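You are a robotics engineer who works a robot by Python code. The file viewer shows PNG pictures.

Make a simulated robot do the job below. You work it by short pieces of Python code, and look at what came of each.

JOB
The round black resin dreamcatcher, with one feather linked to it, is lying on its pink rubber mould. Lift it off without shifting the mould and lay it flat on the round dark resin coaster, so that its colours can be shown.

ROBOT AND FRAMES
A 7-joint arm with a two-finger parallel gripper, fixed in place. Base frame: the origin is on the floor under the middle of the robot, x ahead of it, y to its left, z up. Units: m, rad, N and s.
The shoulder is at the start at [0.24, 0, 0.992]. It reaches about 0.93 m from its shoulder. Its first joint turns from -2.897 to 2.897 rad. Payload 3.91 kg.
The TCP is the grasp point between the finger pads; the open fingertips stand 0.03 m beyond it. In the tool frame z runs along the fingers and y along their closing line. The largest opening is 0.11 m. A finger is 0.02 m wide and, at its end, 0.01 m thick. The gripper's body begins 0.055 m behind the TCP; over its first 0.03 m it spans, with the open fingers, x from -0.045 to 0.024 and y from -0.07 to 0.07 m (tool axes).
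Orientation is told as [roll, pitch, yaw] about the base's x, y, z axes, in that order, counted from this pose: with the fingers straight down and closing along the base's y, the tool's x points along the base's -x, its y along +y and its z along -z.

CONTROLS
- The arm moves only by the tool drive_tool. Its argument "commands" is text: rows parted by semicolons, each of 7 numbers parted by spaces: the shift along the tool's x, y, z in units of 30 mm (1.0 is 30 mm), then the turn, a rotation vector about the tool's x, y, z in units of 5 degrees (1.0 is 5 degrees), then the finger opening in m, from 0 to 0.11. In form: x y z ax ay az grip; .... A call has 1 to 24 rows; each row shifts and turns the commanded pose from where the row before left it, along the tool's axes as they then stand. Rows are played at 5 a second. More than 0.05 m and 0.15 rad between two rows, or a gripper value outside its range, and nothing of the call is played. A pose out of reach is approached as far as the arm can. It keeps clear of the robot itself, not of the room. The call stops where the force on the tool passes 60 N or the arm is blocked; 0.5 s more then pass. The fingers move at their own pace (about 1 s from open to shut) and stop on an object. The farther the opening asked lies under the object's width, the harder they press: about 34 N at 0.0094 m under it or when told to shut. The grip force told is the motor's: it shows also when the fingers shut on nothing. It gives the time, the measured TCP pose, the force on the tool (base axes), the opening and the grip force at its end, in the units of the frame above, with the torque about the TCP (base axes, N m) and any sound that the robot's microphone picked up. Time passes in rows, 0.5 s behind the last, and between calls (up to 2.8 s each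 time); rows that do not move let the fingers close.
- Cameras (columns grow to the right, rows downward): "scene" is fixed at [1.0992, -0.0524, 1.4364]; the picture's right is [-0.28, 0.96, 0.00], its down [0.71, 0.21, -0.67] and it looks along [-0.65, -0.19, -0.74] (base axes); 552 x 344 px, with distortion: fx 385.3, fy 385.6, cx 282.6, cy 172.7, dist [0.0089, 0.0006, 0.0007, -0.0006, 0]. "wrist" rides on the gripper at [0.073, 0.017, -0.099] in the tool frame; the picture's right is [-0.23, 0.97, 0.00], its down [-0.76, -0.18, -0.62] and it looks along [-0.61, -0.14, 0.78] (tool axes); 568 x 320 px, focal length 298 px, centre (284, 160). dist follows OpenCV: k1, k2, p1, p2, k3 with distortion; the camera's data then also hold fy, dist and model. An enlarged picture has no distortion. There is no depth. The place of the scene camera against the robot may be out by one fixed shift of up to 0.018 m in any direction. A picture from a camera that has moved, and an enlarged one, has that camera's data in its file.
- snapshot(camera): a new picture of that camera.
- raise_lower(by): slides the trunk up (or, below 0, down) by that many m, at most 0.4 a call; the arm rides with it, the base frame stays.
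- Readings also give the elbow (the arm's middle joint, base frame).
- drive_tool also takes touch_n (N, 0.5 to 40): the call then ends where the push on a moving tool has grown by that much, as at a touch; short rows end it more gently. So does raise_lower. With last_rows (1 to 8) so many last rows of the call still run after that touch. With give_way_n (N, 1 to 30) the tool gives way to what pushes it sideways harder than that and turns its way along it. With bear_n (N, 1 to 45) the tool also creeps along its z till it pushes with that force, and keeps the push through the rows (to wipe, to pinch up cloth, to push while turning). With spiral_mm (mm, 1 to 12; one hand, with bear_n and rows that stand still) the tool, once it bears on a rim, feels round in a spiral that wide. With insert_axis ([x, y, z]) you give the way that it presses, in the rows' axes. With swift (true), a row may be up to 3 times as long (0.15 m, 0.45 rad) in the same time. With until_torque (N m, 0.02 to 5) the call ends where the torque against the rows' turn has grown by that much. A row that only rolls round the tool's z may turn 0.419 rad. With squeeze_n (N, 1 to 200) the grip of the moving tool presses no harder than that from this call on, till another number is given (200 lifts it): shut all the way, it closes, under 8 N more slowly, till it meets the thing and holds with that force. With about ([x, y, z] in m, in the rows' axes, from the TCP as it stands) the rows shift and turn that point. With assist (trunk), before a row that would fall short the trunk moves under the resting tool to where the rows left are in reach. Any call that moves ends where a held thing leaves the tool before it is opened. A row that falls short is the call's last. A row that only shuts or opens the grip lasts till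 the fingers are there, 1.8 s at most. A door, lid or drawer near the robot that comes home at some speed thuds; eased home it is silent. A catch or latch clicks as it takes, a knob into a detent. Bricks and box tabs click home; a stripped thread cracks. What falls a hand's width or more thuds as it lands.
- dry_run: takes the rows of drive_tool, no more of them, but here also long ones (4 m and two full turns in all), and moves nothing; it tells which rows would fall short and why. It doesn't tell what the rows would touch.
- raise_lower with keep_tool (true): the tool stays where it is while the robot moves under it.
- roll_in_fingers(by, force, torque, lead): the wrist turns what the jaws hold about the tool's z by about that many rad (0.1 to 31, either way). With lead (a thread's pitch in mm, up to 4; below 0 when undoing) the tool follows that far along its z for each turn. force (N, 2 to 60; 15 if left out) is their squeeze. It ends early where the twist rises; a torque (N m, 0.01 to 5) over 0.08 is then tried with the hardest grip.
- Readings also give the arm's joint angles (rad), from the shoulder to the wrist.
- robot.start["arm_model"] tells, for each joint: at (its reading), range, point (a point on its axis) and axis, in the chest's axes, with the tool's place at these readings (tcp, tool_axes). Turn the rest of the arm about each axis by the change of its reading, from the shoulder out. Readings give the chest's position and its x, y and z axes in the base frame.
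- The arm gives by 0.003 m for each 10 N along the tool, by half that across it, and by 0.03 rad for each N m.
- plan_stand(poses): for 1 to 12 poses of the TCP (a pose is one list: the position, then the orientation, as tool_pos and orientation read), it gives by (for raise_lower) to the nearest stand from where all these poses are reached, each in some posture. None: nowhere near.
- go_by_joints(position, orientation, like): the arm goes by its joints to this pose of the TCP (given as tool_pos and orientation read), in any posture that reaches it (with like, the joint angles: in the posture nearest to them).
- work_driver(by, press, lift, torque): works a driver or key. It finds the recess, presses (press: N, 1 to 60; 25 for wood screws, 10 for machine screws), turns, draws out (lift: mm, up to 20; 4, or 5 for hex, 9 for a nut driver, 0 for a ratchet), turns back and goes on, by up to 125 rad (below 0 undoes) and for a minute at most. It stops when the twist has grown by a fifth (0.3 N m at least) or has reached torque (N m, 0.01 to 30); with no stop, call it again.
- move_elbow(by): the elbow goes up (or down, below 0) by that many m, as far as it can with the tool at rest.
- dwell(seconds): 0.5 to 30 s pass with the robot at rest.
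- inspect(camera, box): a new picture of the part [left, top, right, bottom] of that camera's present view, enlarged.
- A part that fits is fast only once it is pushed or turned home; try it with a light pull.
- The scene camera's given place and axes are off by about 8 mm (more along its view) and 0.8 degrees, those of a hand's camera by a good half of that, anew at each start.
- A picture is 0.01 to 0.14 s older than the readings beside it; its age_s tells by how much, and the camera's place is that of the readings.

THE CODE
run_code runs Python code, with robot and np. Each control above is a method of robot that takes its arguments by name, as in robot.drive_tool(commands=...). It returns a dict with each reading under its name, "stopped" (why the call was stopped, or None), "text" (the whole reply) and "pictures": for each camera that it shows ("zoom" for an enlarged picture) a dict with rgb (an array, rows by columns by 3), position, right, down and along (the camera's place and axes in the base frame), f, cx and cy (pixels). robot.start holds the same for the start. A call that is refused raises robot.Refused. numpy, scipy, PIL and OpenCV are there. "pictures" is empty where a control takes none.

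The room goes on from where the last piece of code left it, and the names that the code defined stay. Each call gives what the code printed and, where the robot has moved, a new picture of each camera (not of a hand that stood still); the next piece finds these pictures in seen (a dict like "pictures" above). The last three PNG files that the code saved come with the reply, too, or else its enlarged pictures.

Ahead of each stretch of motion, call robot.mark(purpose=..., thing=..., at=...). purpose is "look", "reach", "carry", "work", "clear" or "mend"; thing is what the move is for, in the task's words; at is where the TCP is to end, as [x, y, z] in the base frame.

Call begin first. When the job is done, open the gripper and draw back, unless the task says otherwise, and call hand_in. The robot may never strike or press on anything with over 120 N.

Request:
begin()

```text
The code runs in /workdir/runs/start0.
time: 0.0
tool_pos: [0.5484, -0.0915, 1.0293]
orientation: [0.0, 0.0, -0.001]
force: [0.3, -0.3, 0.5]
moment: [0.02, 0.01, 0.01]
gripper_width: 0.1099
grip_force: 0.1
joint angles: [-0.777, 1.716, 0.911, 2.157, 1.044, 2.011, 1.59]
elbow: [0.5118, 0.2274, 1.0666]
trunk travel left (down, up): [-0.507, 0.175]
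chest position: [0.1401, -0.0005, 0.9918]
chest axes: [[1.0, 0.0, 0.0], [0.0, 1.0, 0.0], [0.0, 0.0, 1.0]]
at 0 s; pictures: scene, wrist
```

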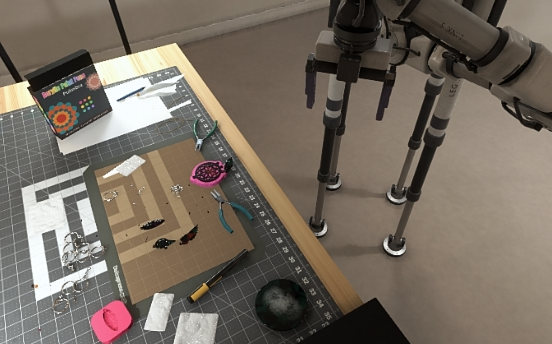

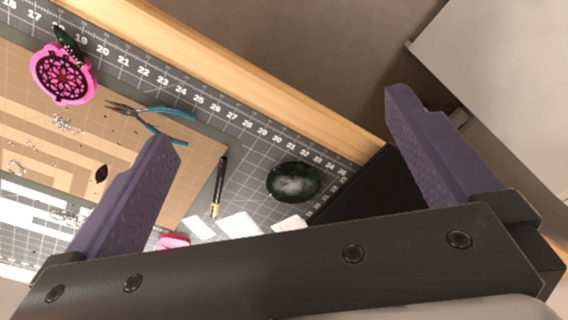

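```python
from PIL import Image
import json
print({k:(v if k not in('pictures',) else None) for k,v in robot.start.items()})
for k,p in robot.start['pictures'].items():
    print(k,{a:b for a,b in p.items() if a!='rgb'})
z1=robot.inspect(camera='scene',box=[180,145,250,200])
z2=robot.inspect(camera='wrist',box=[15,15,125,115])
z3=robot.inspect(camera='scene',box=[240,265,325,340])
for z in (z1,z2,z3):
    print(z['text']); 
    for k,p in z['pictures'].items(): print(k,p['rgb'].shape,{a:b for a,b in p.items() if a!='rgb'})
```

```text
{'stopped': None, 'text': 'time: 0.0\ntool_pos: [0.5484, -0.0915, 1.0293]\norientation: [0.0, 0.0, -0.001]\nforce: [0.3, -0.3, 0.5]\nmoment: [0.02, 0.01, 0.01]\ngripper_width: 0.1099\ngrip_force: 0.1\njoint angles: [-0.777, 1.716, 0.911, 2.157, 1.044, 2.011, 1.59]\nelbow: [0.5118, 0.2274, 1.0666]\ntrunk travel left (down, up): [-0.507, 0.175]\nchest position: [0.1401, -0.0005, 0.9918]\nchest axes: [[1.0, 0.0, 0.0], [0.0, 1.0, 0.0], [0.0, 0.0, 1.0]]', 'time': 0.0, 'tool_pos': [0.5484, -0.0915, 1.0293], 'orientation': [0.0, 0.0, -0.001], 'force': [0.3, -0.3, 0.5], 'moment': [0.02, 0.01, 0.01], 'gripper_width': 0.1099, 'grip_force': 0.1, 'joint angles': [-0.777, 1.716, 0.911, 2.157, 1.044, 2.011, 1.59], 'elbow': [0.5118, 0.2274, 1.0666], 'trunk travel left (down, up)': [-0.507, 0.175], 'chest position': [0.1401, -0.0005, 0.9918], 'chest axes': [[1.0, 0.0, 0.0], [0.0, 1.0, 0.0], [0.0, 0.0, 1.0]], 'pictures': None, 'arm_model': {'at': [-0.77615, 1.71479, 0.91124, 2.1581, 1.04336, 2.00992, 1.58999], 'range': [[-2.86234, 2.86234], [-1.15192, 2.16421], [-2.56563, 2.56563], [0.03491, 2.56563], [-2.86234, 2.86234], [-2.00713, 2.00713], [-3.00197, 3.00197]], 'point': [[0.1, 0.0, 0.1], [0.1, 0.0, 0.0], [0.1763, 0.0749, 0.0155], [0.3716, 0.2275, 0.0731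], [0.4039, 0.1314, 0.1381], [0.4081, -0.0901, 0.2423], [0.4081, -0.0901, 0.1723]], 'axis': [[0.0, 0.0, -1.0], [0.7005, -0.7136, 0.0], [0.7062, 0.6933, 0.1435], [0.5102, -0.3579, -0.7821], [0.0173, -0.9049, 0.4253], [0.9998, 0.0191, 0.0], [0.0, -0.0001, -1.0]], 'slides': [False, False, False, False, False, False, False], 'tcp': [0.4081, -0.0901, 0.0373], 'tool_axes': [[-1.0, 0.0001, 0.0], [0.0001, 1.0, -0.0001], [0.0, -0.0001, -1.0]]}}
scene {'position': array([ 1.0992, -0.0524,  1.4364]), 'right': array([-0.2775,  0.9607,  0.    ]), 'down': array([ 0.7107,  0.2052, -0.6729]), 'along': array([-0.6465, -0.1867, -0.7397]), 'f': 385.3, 'cx': 282.6, 'cy': 172.7, 'fy': 385.6, 'dist': array([ 0.0089,  0.0006,  0.0007, -0.0006,  0.    ]), 'model': 'radial', 'age_s': 0.111}
wrist {'position': array([ 0.4756, -0.0735,  1.1283]), 'right': array([ 2.265e-01,  9.740e-01, -1.000e-04]), 'down': array([ 0.7617, -0.177 ,  0.6233]), 'along': array([ 0.6071, -0.1413, -0.782 ]), 'f': 297.6, 'cx': 284.0, 'cy': 160.0, 'age_s': 0.032}
6.30 times; it has an f, cx and cy of its own
zoom (347, 552, 3) {'position': array([ 1.0992, -0.0524,  1.4364]), 'right': array([-0.2775,  0.9607,  0.    ]), 'down': array([ 0.7107,  0.2052, -0.6729]), 'along': array([-0.6465, -0.1867, -0.7397]), 'f': 2427.7, 'cx': 701.5, 'cy': 174.5, 'age_s': 0.111}
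3.20 times; it has an f, cx and cy of its own
zoom (320, 568, 3) {'position': array([ 0.4756, -0.0735,  1.1283]), 'right': array([ 2.265e-01,  9.740e-01, -1.000e-04]), 'down': array([ 0.7617, -0.177 ,  0.6233]), 'along': array([ 0.6071, -0.1413, -0.782 ]), 'f': 952.3, 'cx': 908.8, 'cy': 464.0, 'age_s': 0.032}
4.65 times; it has an f, cx and cy of its own
zoom (347, 552, 3) {'position': array([ 1.0992, -0.0524,  1.4364]), 'right': array([-0.2775,  0.9607,  0.    ]), 'down': array([ 0.7107,  0.2052, -0.6729]), 'along': array([-0.6465, -0.1867, -0.7397]), 'f': 1790.1, 'cx': 276.3, 'cy': -428.2, 'age_s': 0.111}
at 0 s; pictures: 002_zoom.png, 003_zoom.png, 004_zoom.png
```

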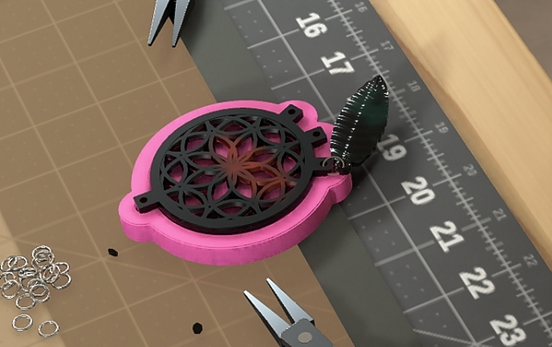

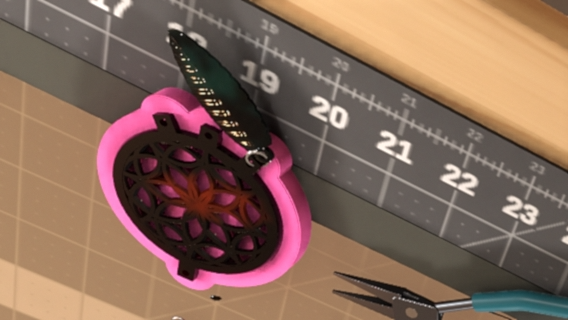

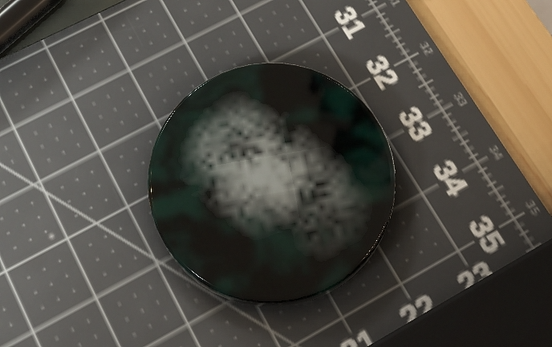

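```python
def ray(p,u,v):
    d=p['along']+p['right']*(u-p['cx'])/p['f']+p['down']*(v-p['cy'])/p.get('fy',p['f'])
    return np.array(p['position'],float),d/np.linalg.norm(d)
def tri(*rs):
    A=np.zeros((3,3));b=np.zeros(3)
    for o,d in rs:
        M=np.eye(3)-np.outer(d,d);A+=M;b+=M@o
    x=np.linalg.solve(A,b)
    return x,[float(np.linalg.norm(np.cross(x-o,d))) for o,d in rs]
def onz(p,u,v,z):
    o,d=ray(p,u,v);return o+d*(z-o[2])/d[2]
def proj(p,x):
    r=np.array(x)-p['position'];w=r@p['along']
    return np.array([p['cx']+p['f']*(r@p['right'])/w,p['cy']+p.get('fy',p['f'])*(r@p['down'])/w])
np.set_printoptions(precision=4,suppress=True)
S1=z1['pictures']['zoom'];W1=z2['pictures']['zoom'];S3=z3['pictures']['zoom']
for n,a,b in [('centre',(234,163),(197,203)),('top tab',(143,201),(186,271)),('tabA',(292,112),(164,122)),('tabB',(316,134),(209,133)),('feather tip',(381,74),(169,29)),('plier tip1',(245,291),(333,291)),('plier tip2',(267,279),(334,272)),('20',(416,187),(329,112)),('21',(447,232),(393,146)),('22',(480,280),(458,178))]:
    print(n,*tri(ray(S1,*a),ray(W1,*b)))
def big(p,name,s=2):
    im=Image.fromarray(p['rgb']);im.resize((im.width*s,im.height*s),Image.LANCZOS).save(name)
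z4=robot.inspect(camera='scene',box=[185,153,240,190]);S4=z4['pictures']['zoom'];big(S4,'a.png')
z5=robot.inspect(camera='wrist',box=[20,50,110,108]);W5=z5['pictures']['zoom'];big(W5,'b.png')
z6=robot.inspect(camera='wrist',box=[245,145,350,210]);W6=z6['pictures']['zoom'];big(W6,'c.png')
```

```text
centre [ 0.5615 -0.3865  0.7696] [0.0031070004736914467, 0.003107000473691568]
top tab [ 0.5868 -0.4123  0.7679] [0.00274965796127575, 0.0027496579612757135]
tabA [ 0.5309 -0.3763  0.7697] [0.002733373516913132, 0.002733373516912937]
tabB [ 0.5385 -0.3634  0.7689] [0.002879901179317535, 0.00287990117931749]
feather tip [ 0.503  -0.351   0.7703] [0.002643422623306743, 0.002643422623306887]
plier tip1 [ 0.6113 -0.3622  0.762 ] [0.002425345349040477, 0.0024253453490406416]
plier tip2 [ 0.6036 -0.3569  0.7614] [0.002520219434410582, 0.002520219434410573]
20 [ 0.5439 -0.3219  0.7578] [0.003064027899047777, 0.0030640278990476735]
21 [ 0.5614 -0.3038  0.7582] [0.0020948409315474977, 0.0020948409315477688]
22 [ 0.5791 -0.2851  0.7579] [0.0014885015596137236, 0.0014885015596136314]
at 0 s; pictures: a.png, b.png, c.png
```

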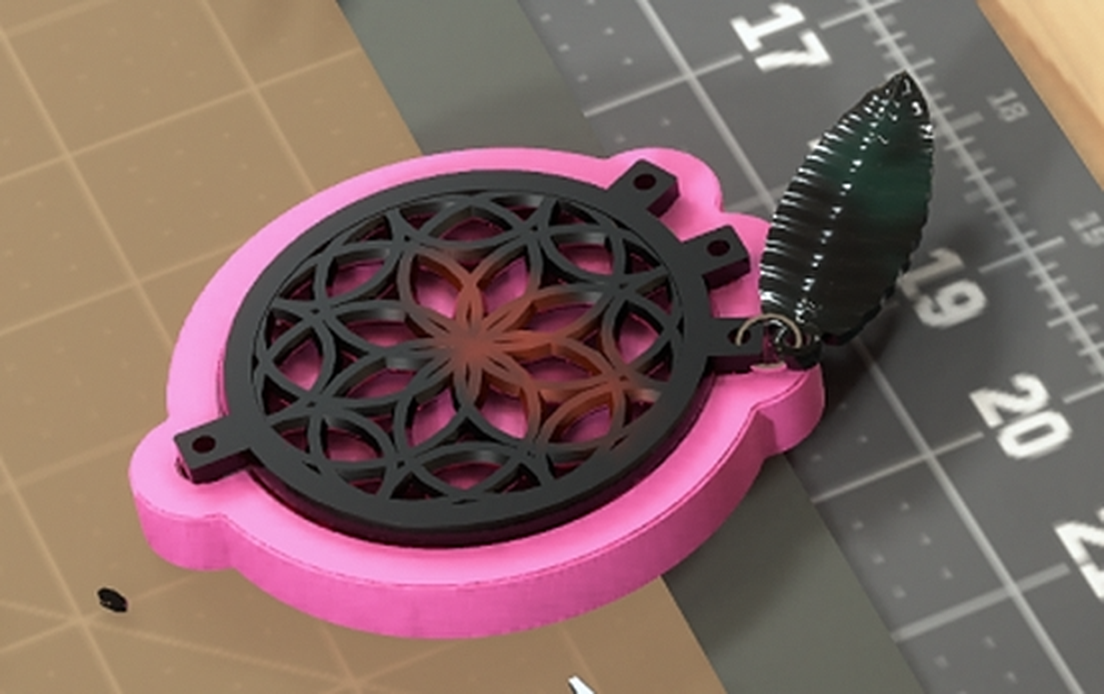

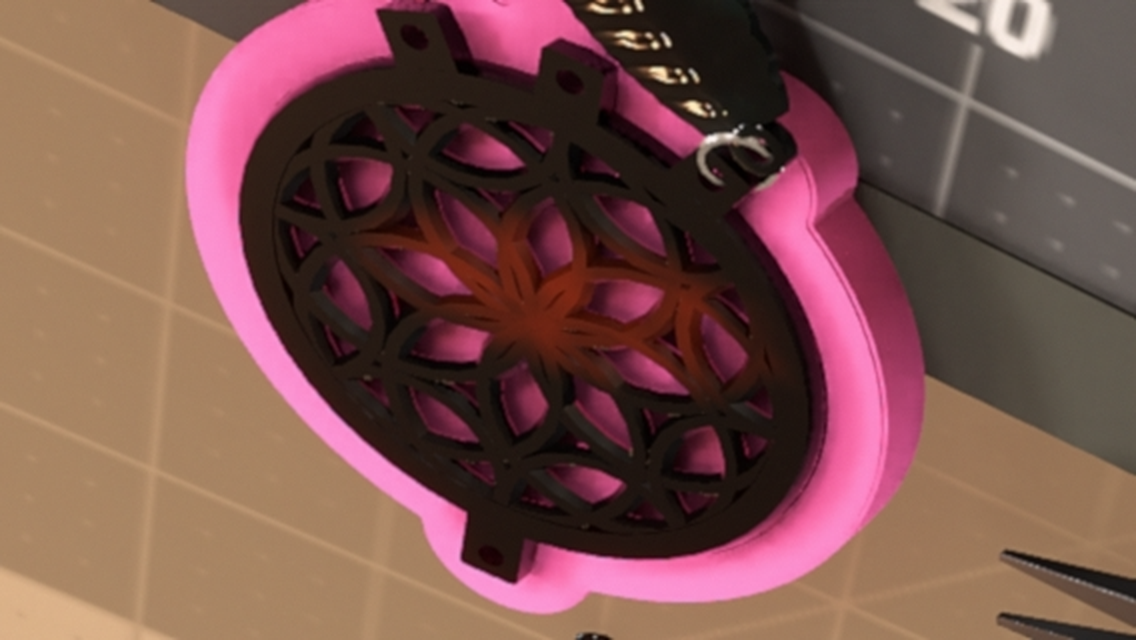

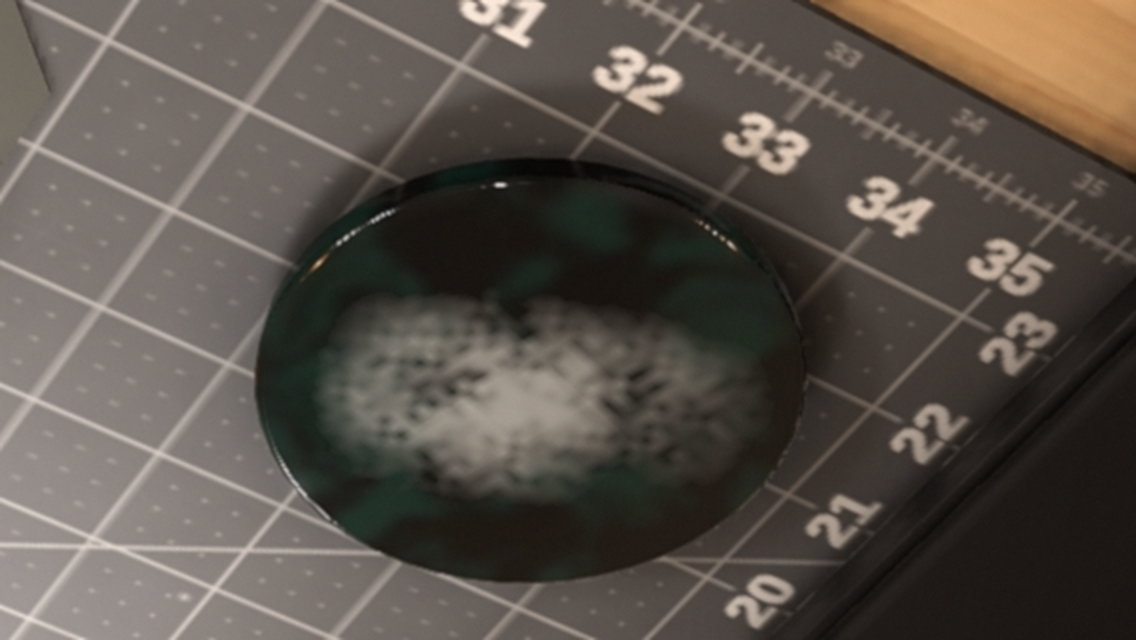

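```python
from scipy.optimize import least_squares
for n,a,b in [('31',(347,22),(503/2,15/2)),('32',(382,72),(637/2,79/2)),('33',(416,123),(765/2,144/2)),('34',(450,177),(890/2,206/2)),('35',(486,235),(1010/2,267/2)),('22',(416,313),(928/2,432/2))]:
    print(n,*tri(ray(S3,*a),ray(W6,*b)))
def fitc(P):
    P=np.array(P)[:,:2]
    r=least_squares(lambda c:np.linalg.norm(P-c[:2],axis=1)-c[2],[*P.mean(0),0.03]);return r.x,np.abs(r.fun).max()
for z in (0.76,0.765,0.77):
    print(z,'scene',fitc([onz(S3,u,v,z) for u,v in [(149,188),(190,91),(272,63),(345,85),(394,180),(375,245),(280,298),(196,276)]]))
    print(z,'wrist',fitc([onz(W6,u/2,v/2,z) for u,v in [(256,380),(310,262),(390,208),(500,181),(715,224),(805,380),(700,540),(530,581),(330,525)]]))
z=0.7696
print('disc',fitc([onz(S4,u/2,v/2,z) for u,v in [(224,370),(290,240),(400,183),(500,169),(590,184),(700,400),(600,490),(440,528),(300,490)]]))
print('disc',fitc([onz(W5,u/2,v/2,z) for u,v in [(239,210),(275,110),(350,72),(270,320),(380,455),(640,557),(760,515),(807,400),(770,270)]]))
print('mould',fitc([onz(S4,u/2,v/2,z-0.003) for u,v in [(167,400),(220,260),(350,175),(500,148),(600,157),(740,450),(620,548),(430,587),(260,540)]]))
print('tabC',onz(S4,742/2,337/2,z),'feather hole',onz(S4,795/2,345/2,z))
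z7=robot.inspect(camera='scene',box=[230,230,420,344]);S7=z7['pictures']['zoom'];big(S7,'a.png')
z8=robot.inspect(camera='scene',box=[290,10,420,130]);S8=z8['pictures']['zoom'];big(S8,'b.png')
big(robot.start['pictures']['wrist'],'c.png')
```

```text
31 [ 0.741  -0.1247  0.7562] [0.0003819329549188929, 0.0003819329549189531]
32 [ 0.7585 -0.106   0.7557] [0.00027517933155653593, 0.00027517933155651853]
33 [ 0.7762 -0.0879  0.7557] [0.0005726298918303667, 0.0005726298918303455]
34 [ 0.7942 -0.0699  0.7553] [0.0005087445702320056, 0.0005087445702320311]
35 [ 0.8127 -0.0518  0.7546] [0.0006693555915189758, 0.0006693555915190067]
22 [ 0.8487 -0.0705  0.754 ] [0.0001838259415825737, 0.00018382594158257348]
0.76 scene (array([ 0.815 , -0.1365,  0.0479]), np.float64(0.00045971681510636325))
0.76 wrist (array([ 0.8177, -0.1362,  0.0476]), np.float64(0.0004541065097546232))
0.765 scene (array([ 0.8171, -0.1359,  0.0476]), np.float64(0.0004563185535169517))
0.765 wrist (array([ 0.8131, -0.1354,  0.0469]), np.float64(0.0004479416101670561))
0.77 scene (array([ 0.8192, -0.1353,  0.0472]), np.float64(0.00045292029188221533))
0.77 wrist (array([ 0.8085, -0.1345,  0.0463]), np.float64(0.00044177671041890215))
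disc (array([ 0.5608, -0.3893,  0.0306]), np.float64(0.0005368211043854931))
disc (array([ 0.5627, -0.3831,  0.0298]), np.float64(0.000967870576507518))
mould (array([ 0.561 , -0.3896,  0.0377]), np.float64(0.000731089068462483))
tabC [ 0.5503 -0.3573  0.7696] feather hole [ 0.5497 -0.3504  0.7696]
at 0 s; pictures: a.png, b.png, c.png
```

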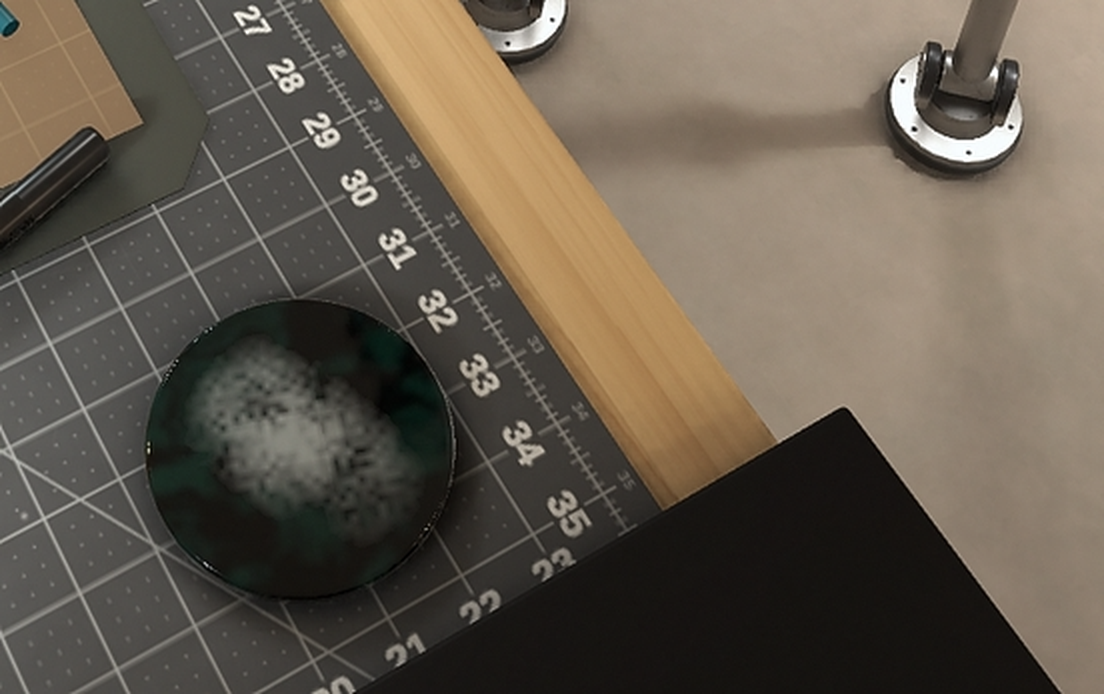

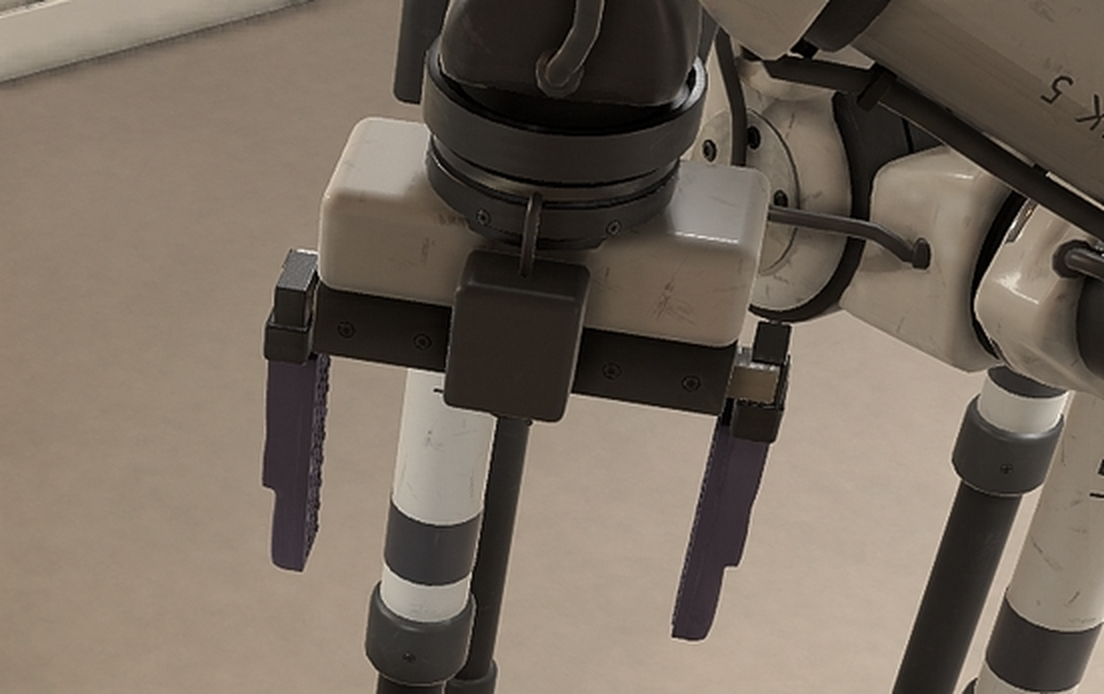

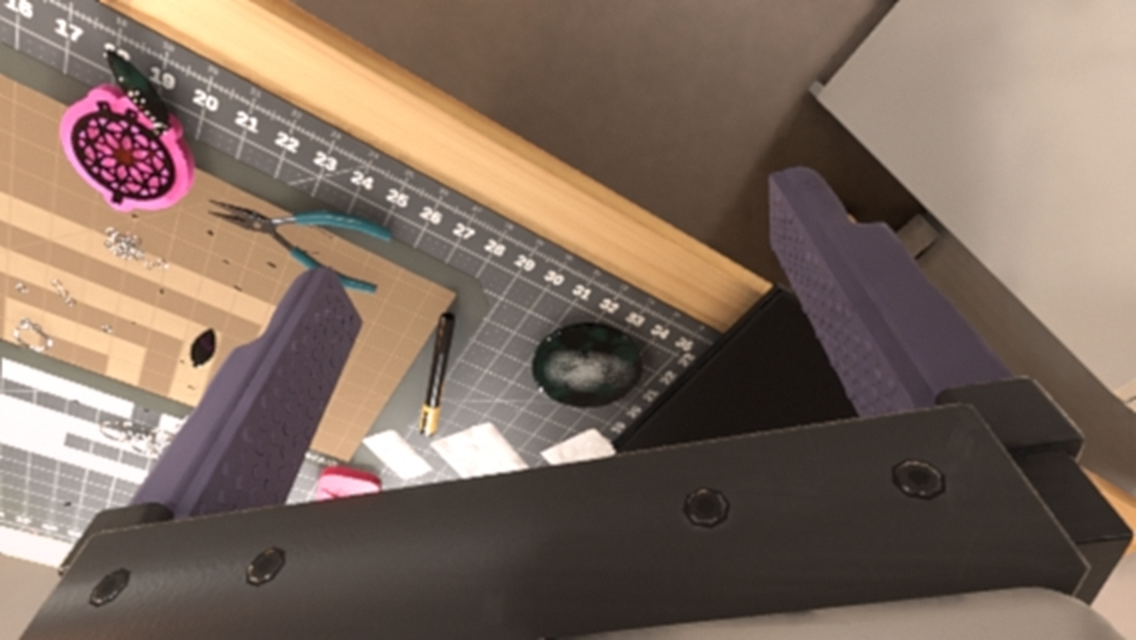

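```python
W0=robot.start['pictures']['wrist'];S0=robot.start['pictures']['scene']
c=onz(W0,778/2,285/2,0.755);print(c, onz(W0,612/2,440/2,0.755))
print(onz(W6,1136/2,285/2,0.755),onz(W6,780/2,625/2,0.755))
for z in (0.76,0.8,0.85,0.9,0.95,1.0):
    print(z,onz(S7,845/2,407/2,z),onz(S7,355/2,693/2,z),onz(S7,1060/2,693/2,z), 2*proj(W0,onz(S7,845/2,407/2,z)))
print(robot.plan_stand(poses=[[0.562,-0.386,0.795,0,0,-0.785],[0.562,-0.386,0.9,0,0,-0.785],[0.816,-0.136,0.79,0,0,-0.785],[0.816,-0.136,0.88,0,0,-0.785]]))
z9=robot.inspect(camera='wrist',box=[290,70,520,240]);W9=z9['pictures']['zoom']
Image.fromarray((255*(W9['rgb']/255.)**0.5).astype('uint8')).resize((1136,640),Image.LANCZOS).save('a.png')
zz=robot.inspect(camera='wrist',box=[120,120,210,180]);WL0=zz['pictures']['zoom'];big(WL0,'b.png')
zz=robot.inspect(camera='wrist',box=[360,75,450,135]);WR0=zz['pictures']['zoom'];big(WR0,'c.png')
```

```text
[0.7684 0.0235 0.755 ] [ 0.9178 -0.1332  0.755 ]
[ 0.8212 -0.0321  0.755 ] [ 0.8914 -0.1039  0.755 ]
0.76 [0.7571 0.026  0.76  ] [ 0.8835 -0.0998  0.76  ] [0.8269 0.0964 0.76  ] [783.0477 276.1573]
0.8 [0.7773 0.0214 0.8   ] [ 0.8963 -0.097   0.8   ] [0.843  0.0876 0.8   ] [792.3823 331.717 ]
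0.85 [0.8026 0.0156 0.85  ] [ 0.9122 -0.0935  0.85  ] [0.8631 0.0766 0.85  ] [805.2439 408.2688]
0.9 [0.8279 0.0098 0.9   ] [ 0.9281 -0.09    0.9   ] [0.8832 0.0656 0.9   ] [819.6549 494.0426]
0.95 [0.8532 0.004  0.95  ] [ 0.9441 -0.0865  0.95  ] [0.9034 0.0546 0.95  ] [835.9132 590.812 ]
1.0 [ 0.8785 -0.0018  1.    ] [ 0.96  -0.083  1.   ] [0.9235 0.0436 1.    ] [854.3985 700.8358]
{'stopped': None, 'text': 'by: 0.0', 'by': 0.0, 'pictures': {}}
at 0 s; pictures: scene, wrist, a.png, b.png, c.png
```

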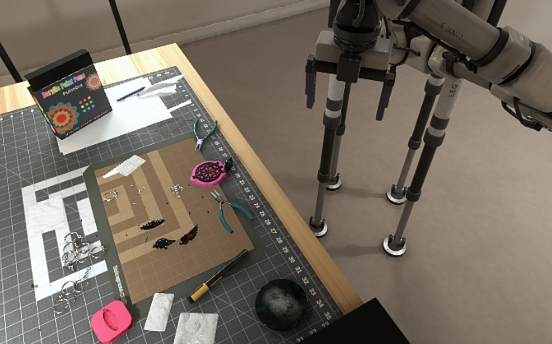

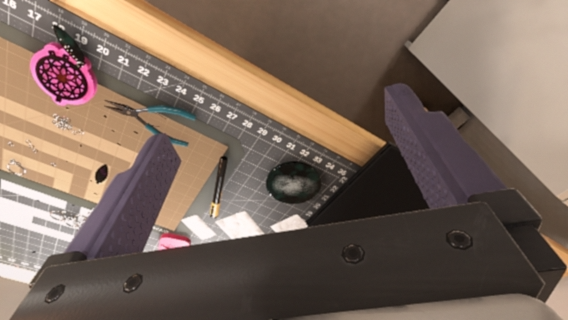

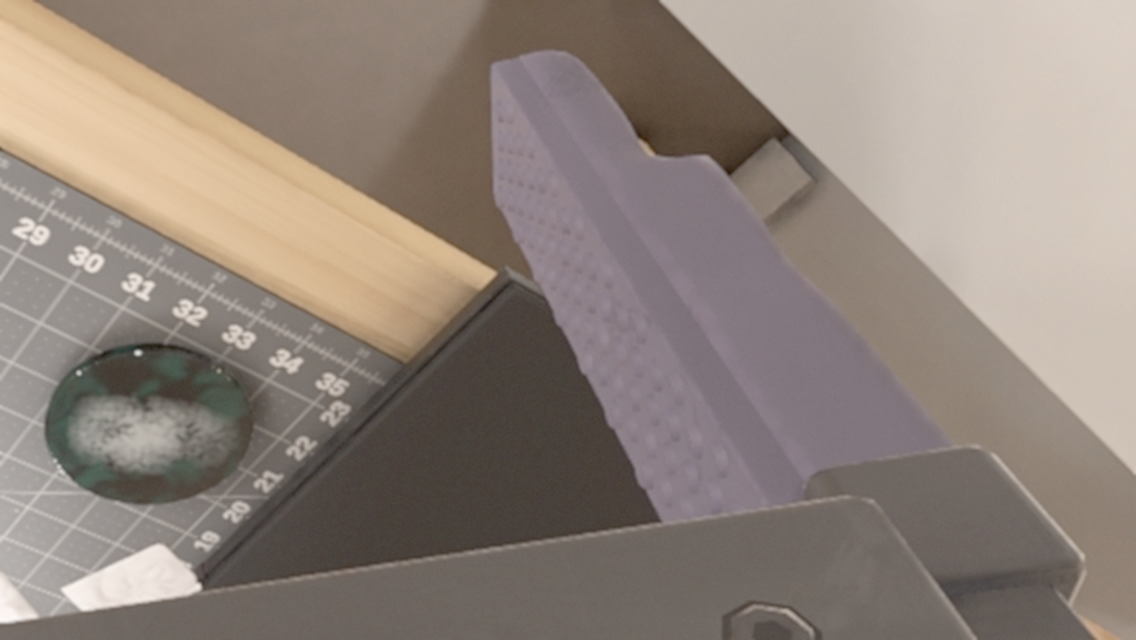

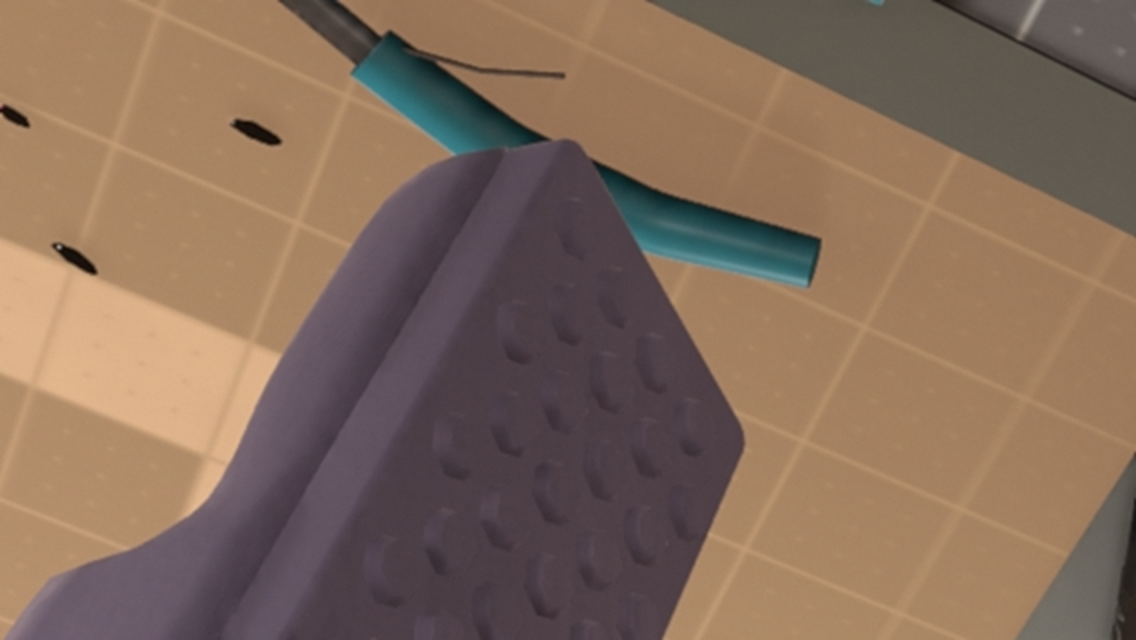

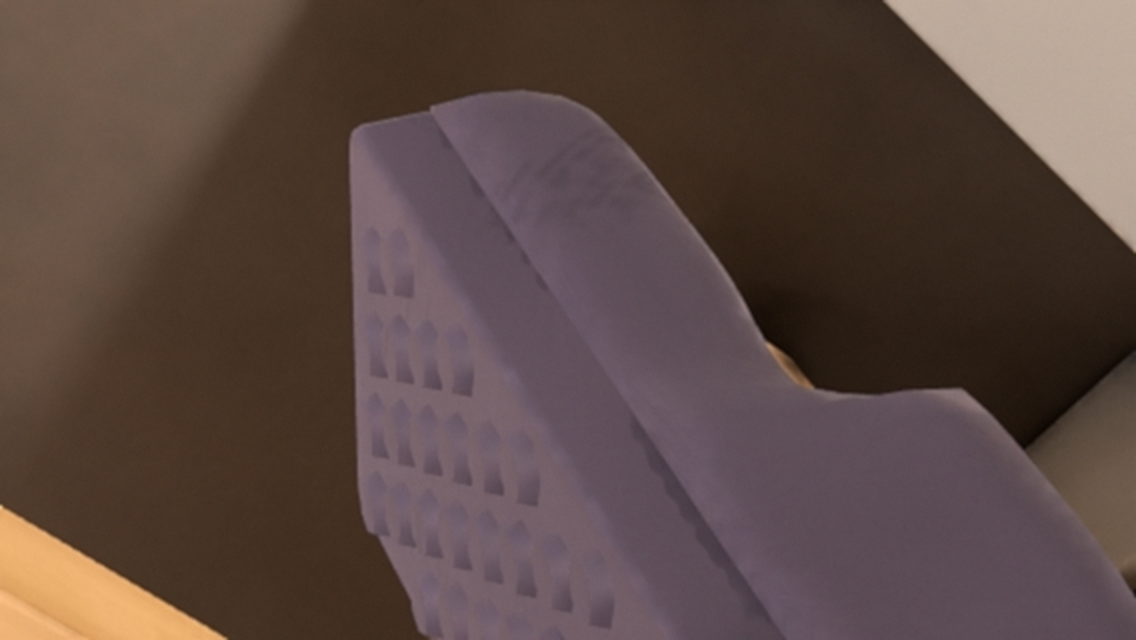

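```python
from scipy.spatial.transform import Rotation as Rot
R0=np.diag([-1.,1,-1])
def Rof(o): return Rot.from_euler('xyz',o).as_matrix()@R0
st=robot.start
def rows_from(p,R,poses):
    out=[]
    for q,Q,g in poses:
        d=R.T@(q-p)/0.03;w=Rot.from_matrix(R.T@Q).as_rotvec()/np.radians(5)
        out.append(' '.join('%.4f'%x for x in [*d,*w,g]));p,R=q,Q
    return '; '.join(out)
def path(st,pts,ori,g1,n,g0=None,ease=True):
    # Bezier from the present pose through control points pts
    p=np.array(st['tool_pos']);R=Rof(st['orientation']);Q=Rof(ori)
    w=Rot.from_matrix(R.T@Q).as_rotvec();g0=g1 if g0 is None else g0
    C=[p]+[np.array(x,float) for x in pts];poses=[]
    for i in range(1,n+1):
        s=i/n
        if ease: s=s*s*(3-2*s)
        c=list(C)
        while len(c)>1:c=[a*(1-s)+b*s for a,b in zip(c,c[1:])]
        poses.append((c[0],R@Rot.from_rotvec(w*s).as_matrix(),g0+(g1-g0)*s))
    return rows_from(p,R,poses)
yaw=np.radians(-45.4)
tgt=[0.562,-0.385,0.86]
cmd=path(st,[[0.560,-0.36,0.97],tgt],[0,0,yaw],0.070,16,g0=0.11)
d=robot.dry_run(commands=cmd);print(d['text'])
```

```text
every row is in reach
at 0 s; pictures: scene, wrist
```

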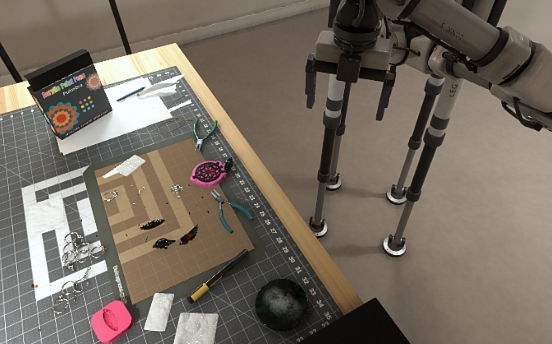

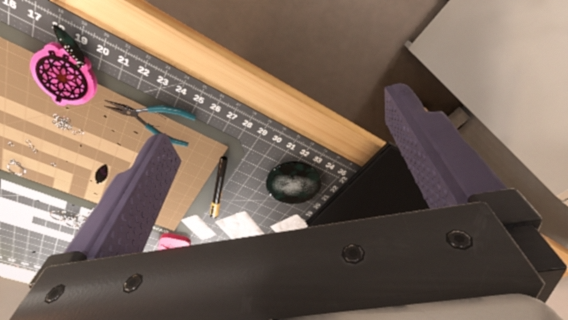

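```python
tgt=[0.562,-0.385,0.84]
cmd=path(st,[[0.560,-0.37,0.97],tgt],[0,0,yaw],0.068,18,g0=0.11)
robot.mark(purpose='reach',thing='dreamcatcher',at=tgt)
st=robot.drive_tool(commands=cmd);print(st['text'])
st1=st
W10=robot.snapshot(camera='wrist')['pictures']['wrist'];big(W10,'a.png')
print({a:b for a,b in W10.items() if a!='rgb'},proj(W10,[0.562,-0.385,0.7696]))
```

```text
time: 4.0
tool_pos: [0.5636, -0.384, 0.8408]
orientation: [-0.002, 0.001, -0.793]
force: [0.4, 0.3, -0.7]
moment: [-0.03, 0.0, 0.0]
gripper_width: 0.069
grip_force: 0.0
joint angles: [-0.031, 1.698, 1.536, 1.792, 1.436, 1.576, 2.171]
elbow: [0.5942, -0.0235, 1.0399]
joints allow a turn about the tool's z of: [0.698, -5.236]
trunk travel left (down, up): [-0.507, 0.175]
chest position: [0.1401, -0.0005, 0.9916]
chest axes: [[1.0, 0.0, 0.0], [0.0, 1.0, 0.0], [0.0, 0.0, 1.0]]
{'position': array([ 0.525 , -0.3209,  0.9385]), 'right': array([ 0.8538,  0.5207, -0.0011]), 'down': array([ 0.4086, -0.6685,  0.6214]), 'along': array([ 0.3229, -0.531 , -0.7834]), 'f': 297.6, 'cx': 284.0, 'cy': 160.0, 'age_s': 0.044} [281.3287  81.5771]
at 4 s; pictures: scene, wrist, a.png
```

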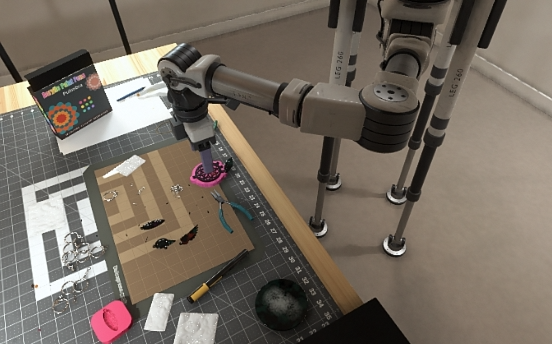

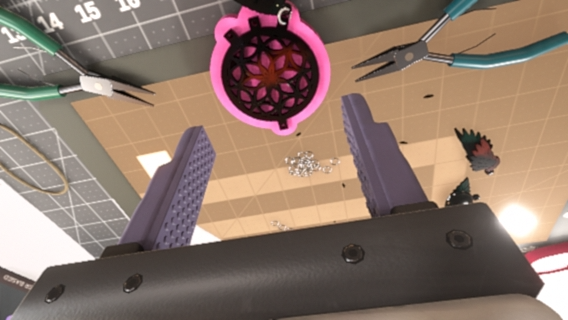

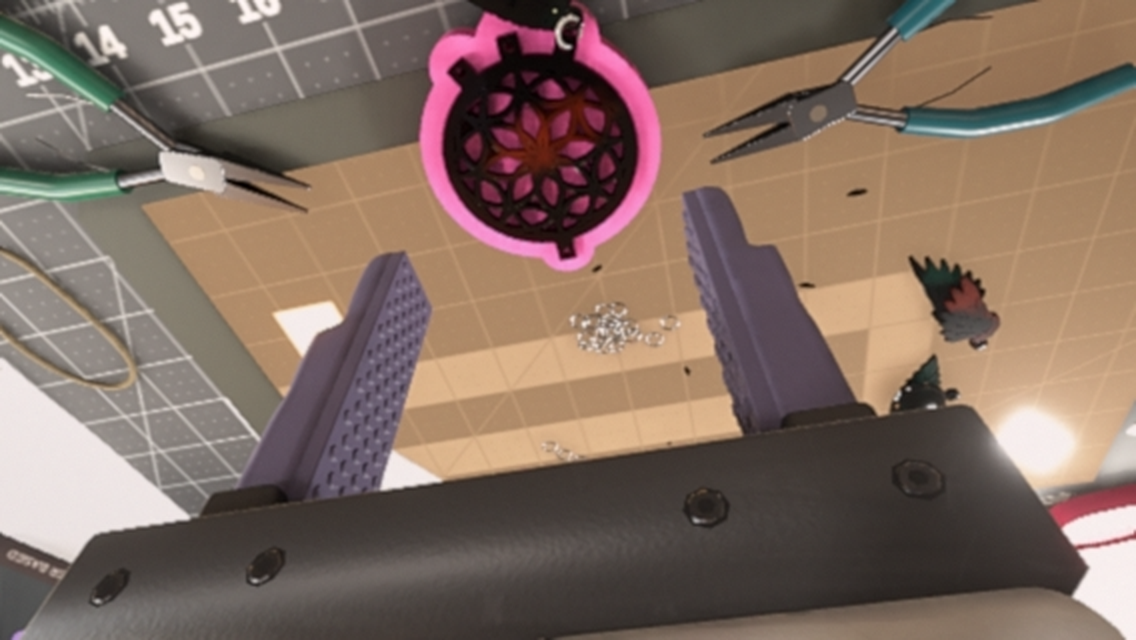

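```python
r=robot.inspect(camera='wrist',box=[150,0,400,140]);W11=r['pictures']['zoom'];big(W11,'a.png');print(r.keys())
r=robot.inspect(camera='wrist',box=[160,110,250,170]);WL1=r['pictures']['zoom'];big(WL1,'b.png')
r=robot.inspect(camera='wrist',box=[310,80,400,140]);WR1=r['pictures']['zoom'];big(WR1,'c.png')
for p in (W10,seen['wrist'],W11,WL1,WL0,W0): print({a:b for a,b in p.items() if a!='rgb'})
```

```text
dict_keys(['stopped', 'text', '2.27 times; it has an f, cx and cy of its own', 'pictures'])
{'position': array([ 0.525 , -0.3209,  0.9385]), 'right': array([ 0.8538,  0.5207, -0.0011]), 'down': array([ 0.4086, -0.6685,  0.6214]), 'along': array([ 0.3229, -0.531 , -0.7834]), 'f': 297.6, 'cx': 284.0, 'cy': 160.0, 'age_s': 0.044}
{'position': array([ 0.525 , -0.3209,  0.9385]), 'right': array([ 0.8538,  0.5207, -0.0011]), 'down': array([ 0.4086, -0.6685,  0.6214]), 'along': array([ 0.3229, -0.531 , -0.7834]), 'f': 297.6, 'cx': 284.0, 'cy': 160.0, 'age_s': 0.044}
{'position': array([ 0.525 , -0.3209,  0.9385]), 'right': array([ 0.8538,  0.5207, -0.0011]), 'down': array([ 0.4086, -0.6685,  0.6214]), 'along': array([ 0.3229, -0.531 , -0.7834]), 'f': 676.2, 'cx': 304.4, 'cy': 363.5, 'age_s': 0.044}
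{'position': array([ 0.525 , -0.3209,  0.9385]), 'right': array([ 0.8538,  0.5207, -0.0011]), 'down': array([ 0.4086, -0.6685,  0.6214]), 'along': array([ 0.3229, -0.531 , -0.7834]), 'f': 1587.2, 'cx': 705.3, 'cy': 266.7, 'age_s': 0.044}
{'position': array([ 0.4756, -0.0735,  1.1283]), 'right': array([ 0.2265,  0.974 , -0.0001]), 'down': array([ 0.7617, -0.177 ,  0.6233]), 'along': array([ 0.6071, -0.1413, -0.782 ]), 'f': 1587.2, 'cx': 918.7, 'cy': 213.3, 'age_s': 0.032}
{'position': array([ 0.4756, -0.0735,  1.1283]), 'right': array([ 0.2265,  0.974 , -0.0001]), 'down': array([ 0.7617, -0.177 ,  0.6233]), 'along': array([ 0.6071, -0.1413, -0.782 ]), 'f': 297.6, 'cx': 284.0, 'cy': 160.0, 'age_s': 0.032}
at 4 s; pictures: a.png, b.png, c.png
```

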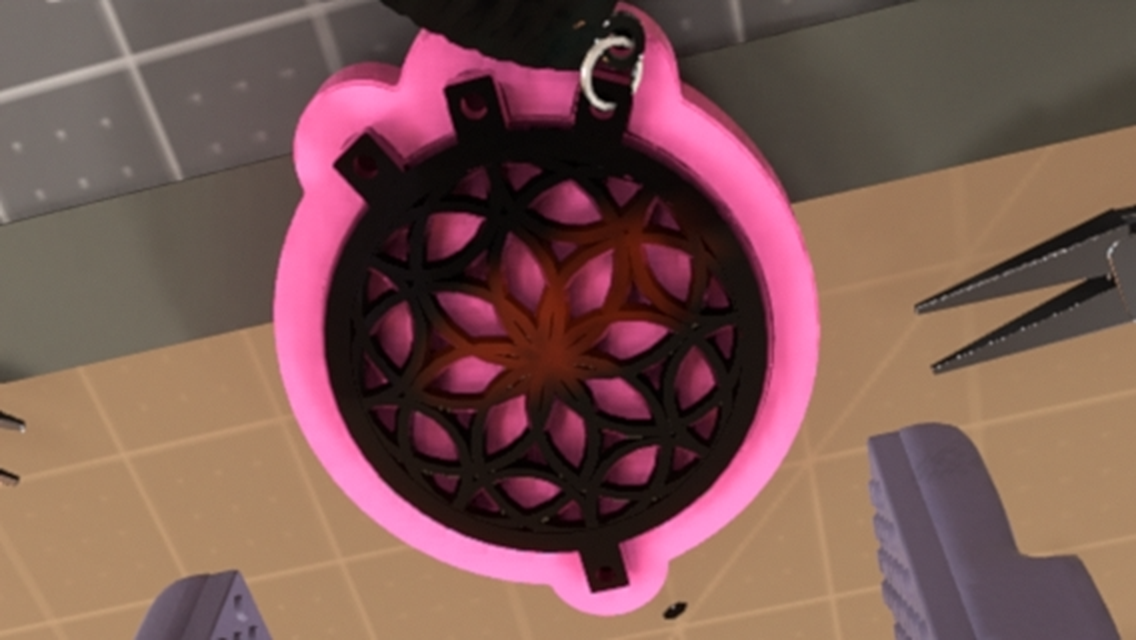

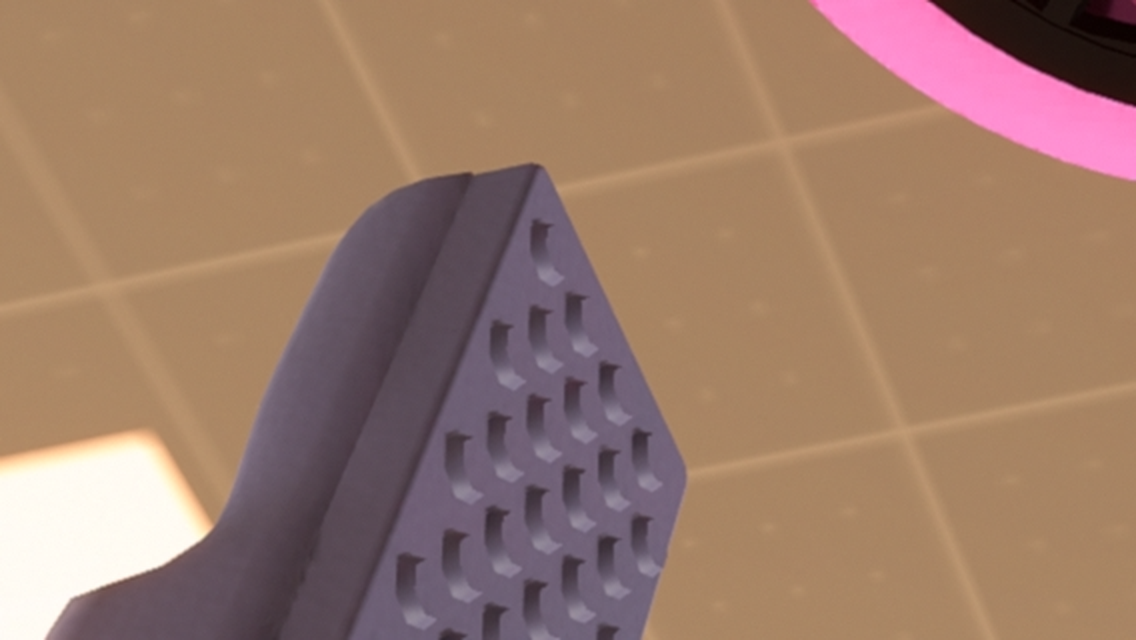

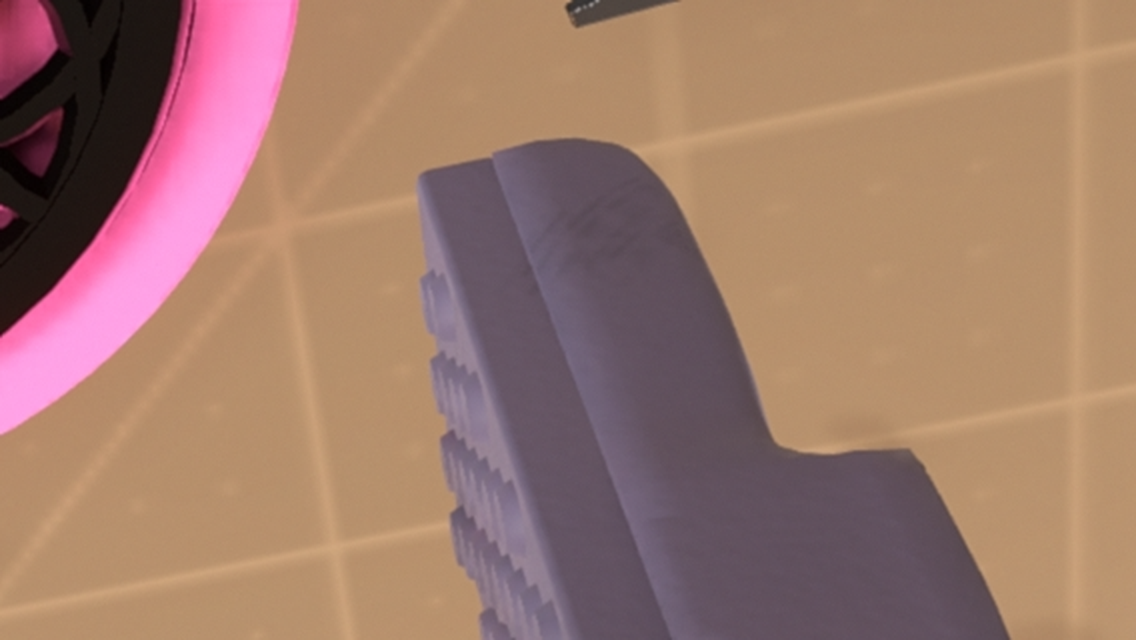

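```python
def corr(p,x,kind):
    # camera-frame corrections
    k=x[:6] if kind=='w' else x[6:12]
    C=np.c_[p['right'],p['down'],p['along']]
    C2=C@Rot.from_rotvec(k[3:]).as_matrix()
    q=dict(p);q['position']=p['position']+C@k[:3];q['right'],q['down'],q['along']=C2.T
    return q
def T(s,v): return np.array(s['tool_pos'])+Rof(s['orientation'])@np.array(v)
s0=robot.start
fing=[(WL0,s0,1,-1,(572,138)),(WL0,s0,-1,-1,(746,438)),(WR0,s0,1,1,(351,128)),(WR0,s0,-1,1,(362,522)),(WL1,st1,1,-1,(540,162)),(WL1,st1,-1,-1,(688,472)),(WR1,st1,1,1,(418,174))]
for p,s,a,b,uv in fing: print(uv,2*proj(p,T(s,[a*.01,b*(s['gripper_width']/2+.0005),.03])), Rof(s['orientation']).T@(p['position']-s['tool_pos']))
feat={'A':[(W11,'w',365,165),(W5,'w',415,37),(S4,'s',645,182)],
'B':[(W11,'w',473,106),(W5,'w',569,79),(S4,'s',720,248)],
'top':[(W11,'w',605,573),(W5,'w',489,554),(S4,'s',204,443)],
'c':[(W11,'w',547,358),(W5,'w',537,322),(S4,'s',470,345)],
'chip':[(W11,'w',675,610),(W1,'w',431,596),(S4,'s',112,600)],
'p1':[(W11,'w',935,369),(W1,'w',666,582),(S1,'s',490,583)],
'p2':[(W11,'w',917,309),(W1,'w',668,545),(S1,'s',535,559)],
'32':[(S3,'s',764,144),(W6,'w',637,79)],'34':[(S3,'s',900,354),(W6,'w',890,206)],'35':[(S3,'s',972,470),(W6,'w',1010,267)],
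'20':[(S1,'s',832,374),(W1,'w',658,224)],'21':[(S1,'s',894,464),(W1,'w',786,292)]}
def BA():
    names=list(feat)
    X0=[tri(*[ray(p,u/2,v/2) for p,k,u,v in feat[n]])[0] for n in names]
    def res(x):
        r=[x[:3]/.004,x[3:6]/.007,x[6:9]/.012,x[9:12]/.012,(x[12:15]-[.01,.0005,.03])/[.0005,.0005,.0005]]
        for p,s,a,b,uv in fing:
            r.append((proj(corr(p,x,'w'),T(s,[a*x[12],b*(s['gripper_width']/2+x[13]),x[14]]))-np.array(uv)/2)/p['f']/0.0015)
        for i,n in enumerate(names):
            for p,k,u,v in feat[n]:
                r.append((proj(corr(p,x,k),x[15+3*i:18+3*i])-[u/2,v/2])/p['f']/(0.0015 if k=='w' else 0.0006))
        return np.concatenate(r)
    o=least_squares(res,np.r_[np.zeros(12),.01,.0005,.03,np.ravel(X0)],x_scale=0.001)
    sd=np.sqrt(np.diag(np.linalg.inv(o.jac.T@o.jac)))
    print(o.cost,o.x[:15])
    P={n:o.x[15+3*i:18+3*i] for i,n in enumerate(names)}
    for i,n in enumerate(names):print(n,P[n],sd[15+3*i:18+3*i])
    return o.x,P
X,P=BA()
z=P['c'][2]
print(fitc([onz(corr(W11,X,'w'),u/2,v/2,z) for u,v in [(324,340),(345,420),(420,510),(540,551),(680,508),(745,430),(768,340)]]))
print(fitc([onz(corr(S4,X,'s'),u/2,v/2,z) for u,v in [(224,370),(290,240),(400,183),(500,169),(590,184),(700,400),(600,490),(440,528),(300,490)]]))
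d=P['B']-P['top'];print(np.degrees(np.arctan2(d[1],d[0])),(P['B']+P['top'])/2)
r=robot.inspect(camera='scene',box=[185,153,240,190]);big(r['pictures']['zoom'],'a.png')
r=robot.inspect(camera='wrist',box=[215,0,315,56]);W12=r['pictures']['zoom'];Image.fromarray((255*(W12['rgb']/255.)**0.55).astype('uint8')).resize((1136,640),Image.LANCZOS).save('b.png')
```

```text
(572, 138) [619.3522   9.695 ] [ 0.0728  0.0179 -0.099 ]
(746, 438) [799.6158 340.5673] [ 0.0728  0.0179 -0.099 ]
(351, 128) [481.6019 -22.8344] [ 0.0728  0.0179 -0.099 ]
(362, 522) [479.5001 386.0911] [ 0.0728  0.0179 -0.099 ]
(540, 162) [617.7681  34.6773] [ 0.0721  0.0166 -0.0977]
(688, 472) [771.2055 381.467 ] [ 0.0721  0.0166 -0.0977]
(418, 174) [562.367   23.2371] [ 0.0721  0.0166 -0.0977]
35.462814395330554 [ 0.0046 -0.0039 -0.0032  0.0095 -0.001  -0.0016  0.0029  0.002   0.0113
 -0.0008  0.0057  0.0008  0.0097  0.0002  0.03  ]
A [ 0.5251 -0.3708  0.7646] [0.0003 0.0008 0.002 ]
B [ 0.5332 -0.3578  0.7643] [0.0004 0.0007 0.0019]
top [ 0.581  -0.4057  0.7641] [0.0006 0.0009 0.0018]
c [ 0.5568 -0.381   0.7637] [0.0005 0.0008 0.0019]
chip [ 0.5983 -0.4122  0.7518] [0.0006 0.0009 0.0018]
p1 [ 0.6056 -0.3565  0.7564] [0.0007 0.0006 0.0017]
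p2 [ 0.598  -0.3511  0.7561] [0.0006 0.0006 0.0017]
32 [ 0.7535 -0.1004  0.7498] [0.0017 0.0008 0.0025]
34 [ 0.7891 -0.0643  0.7495] [0.002  0.0009 0.0027]
35 [ 0.8075 -0.0463  0.7489] [0.0022 0.001  0.0027]
20 [ 0.538  -0.3167  0.7516] [0.0006 0.0008 0.002 ]
21 [ 0.5555 -0.2987  0.7519] [0.0007 0.0008 0.002 ]
(array([ 0.5566, -0.3812,  0.0297]), np.float64(0.0002669222375381551))
(array([ 0.5565, -0.3809,  0.0304]), np.float64(0.0004750882108498257))
134.91619358944237 [ 0.5571 -0.3817  0.7642]
at 4 s; pictures: a.png, b.png
```

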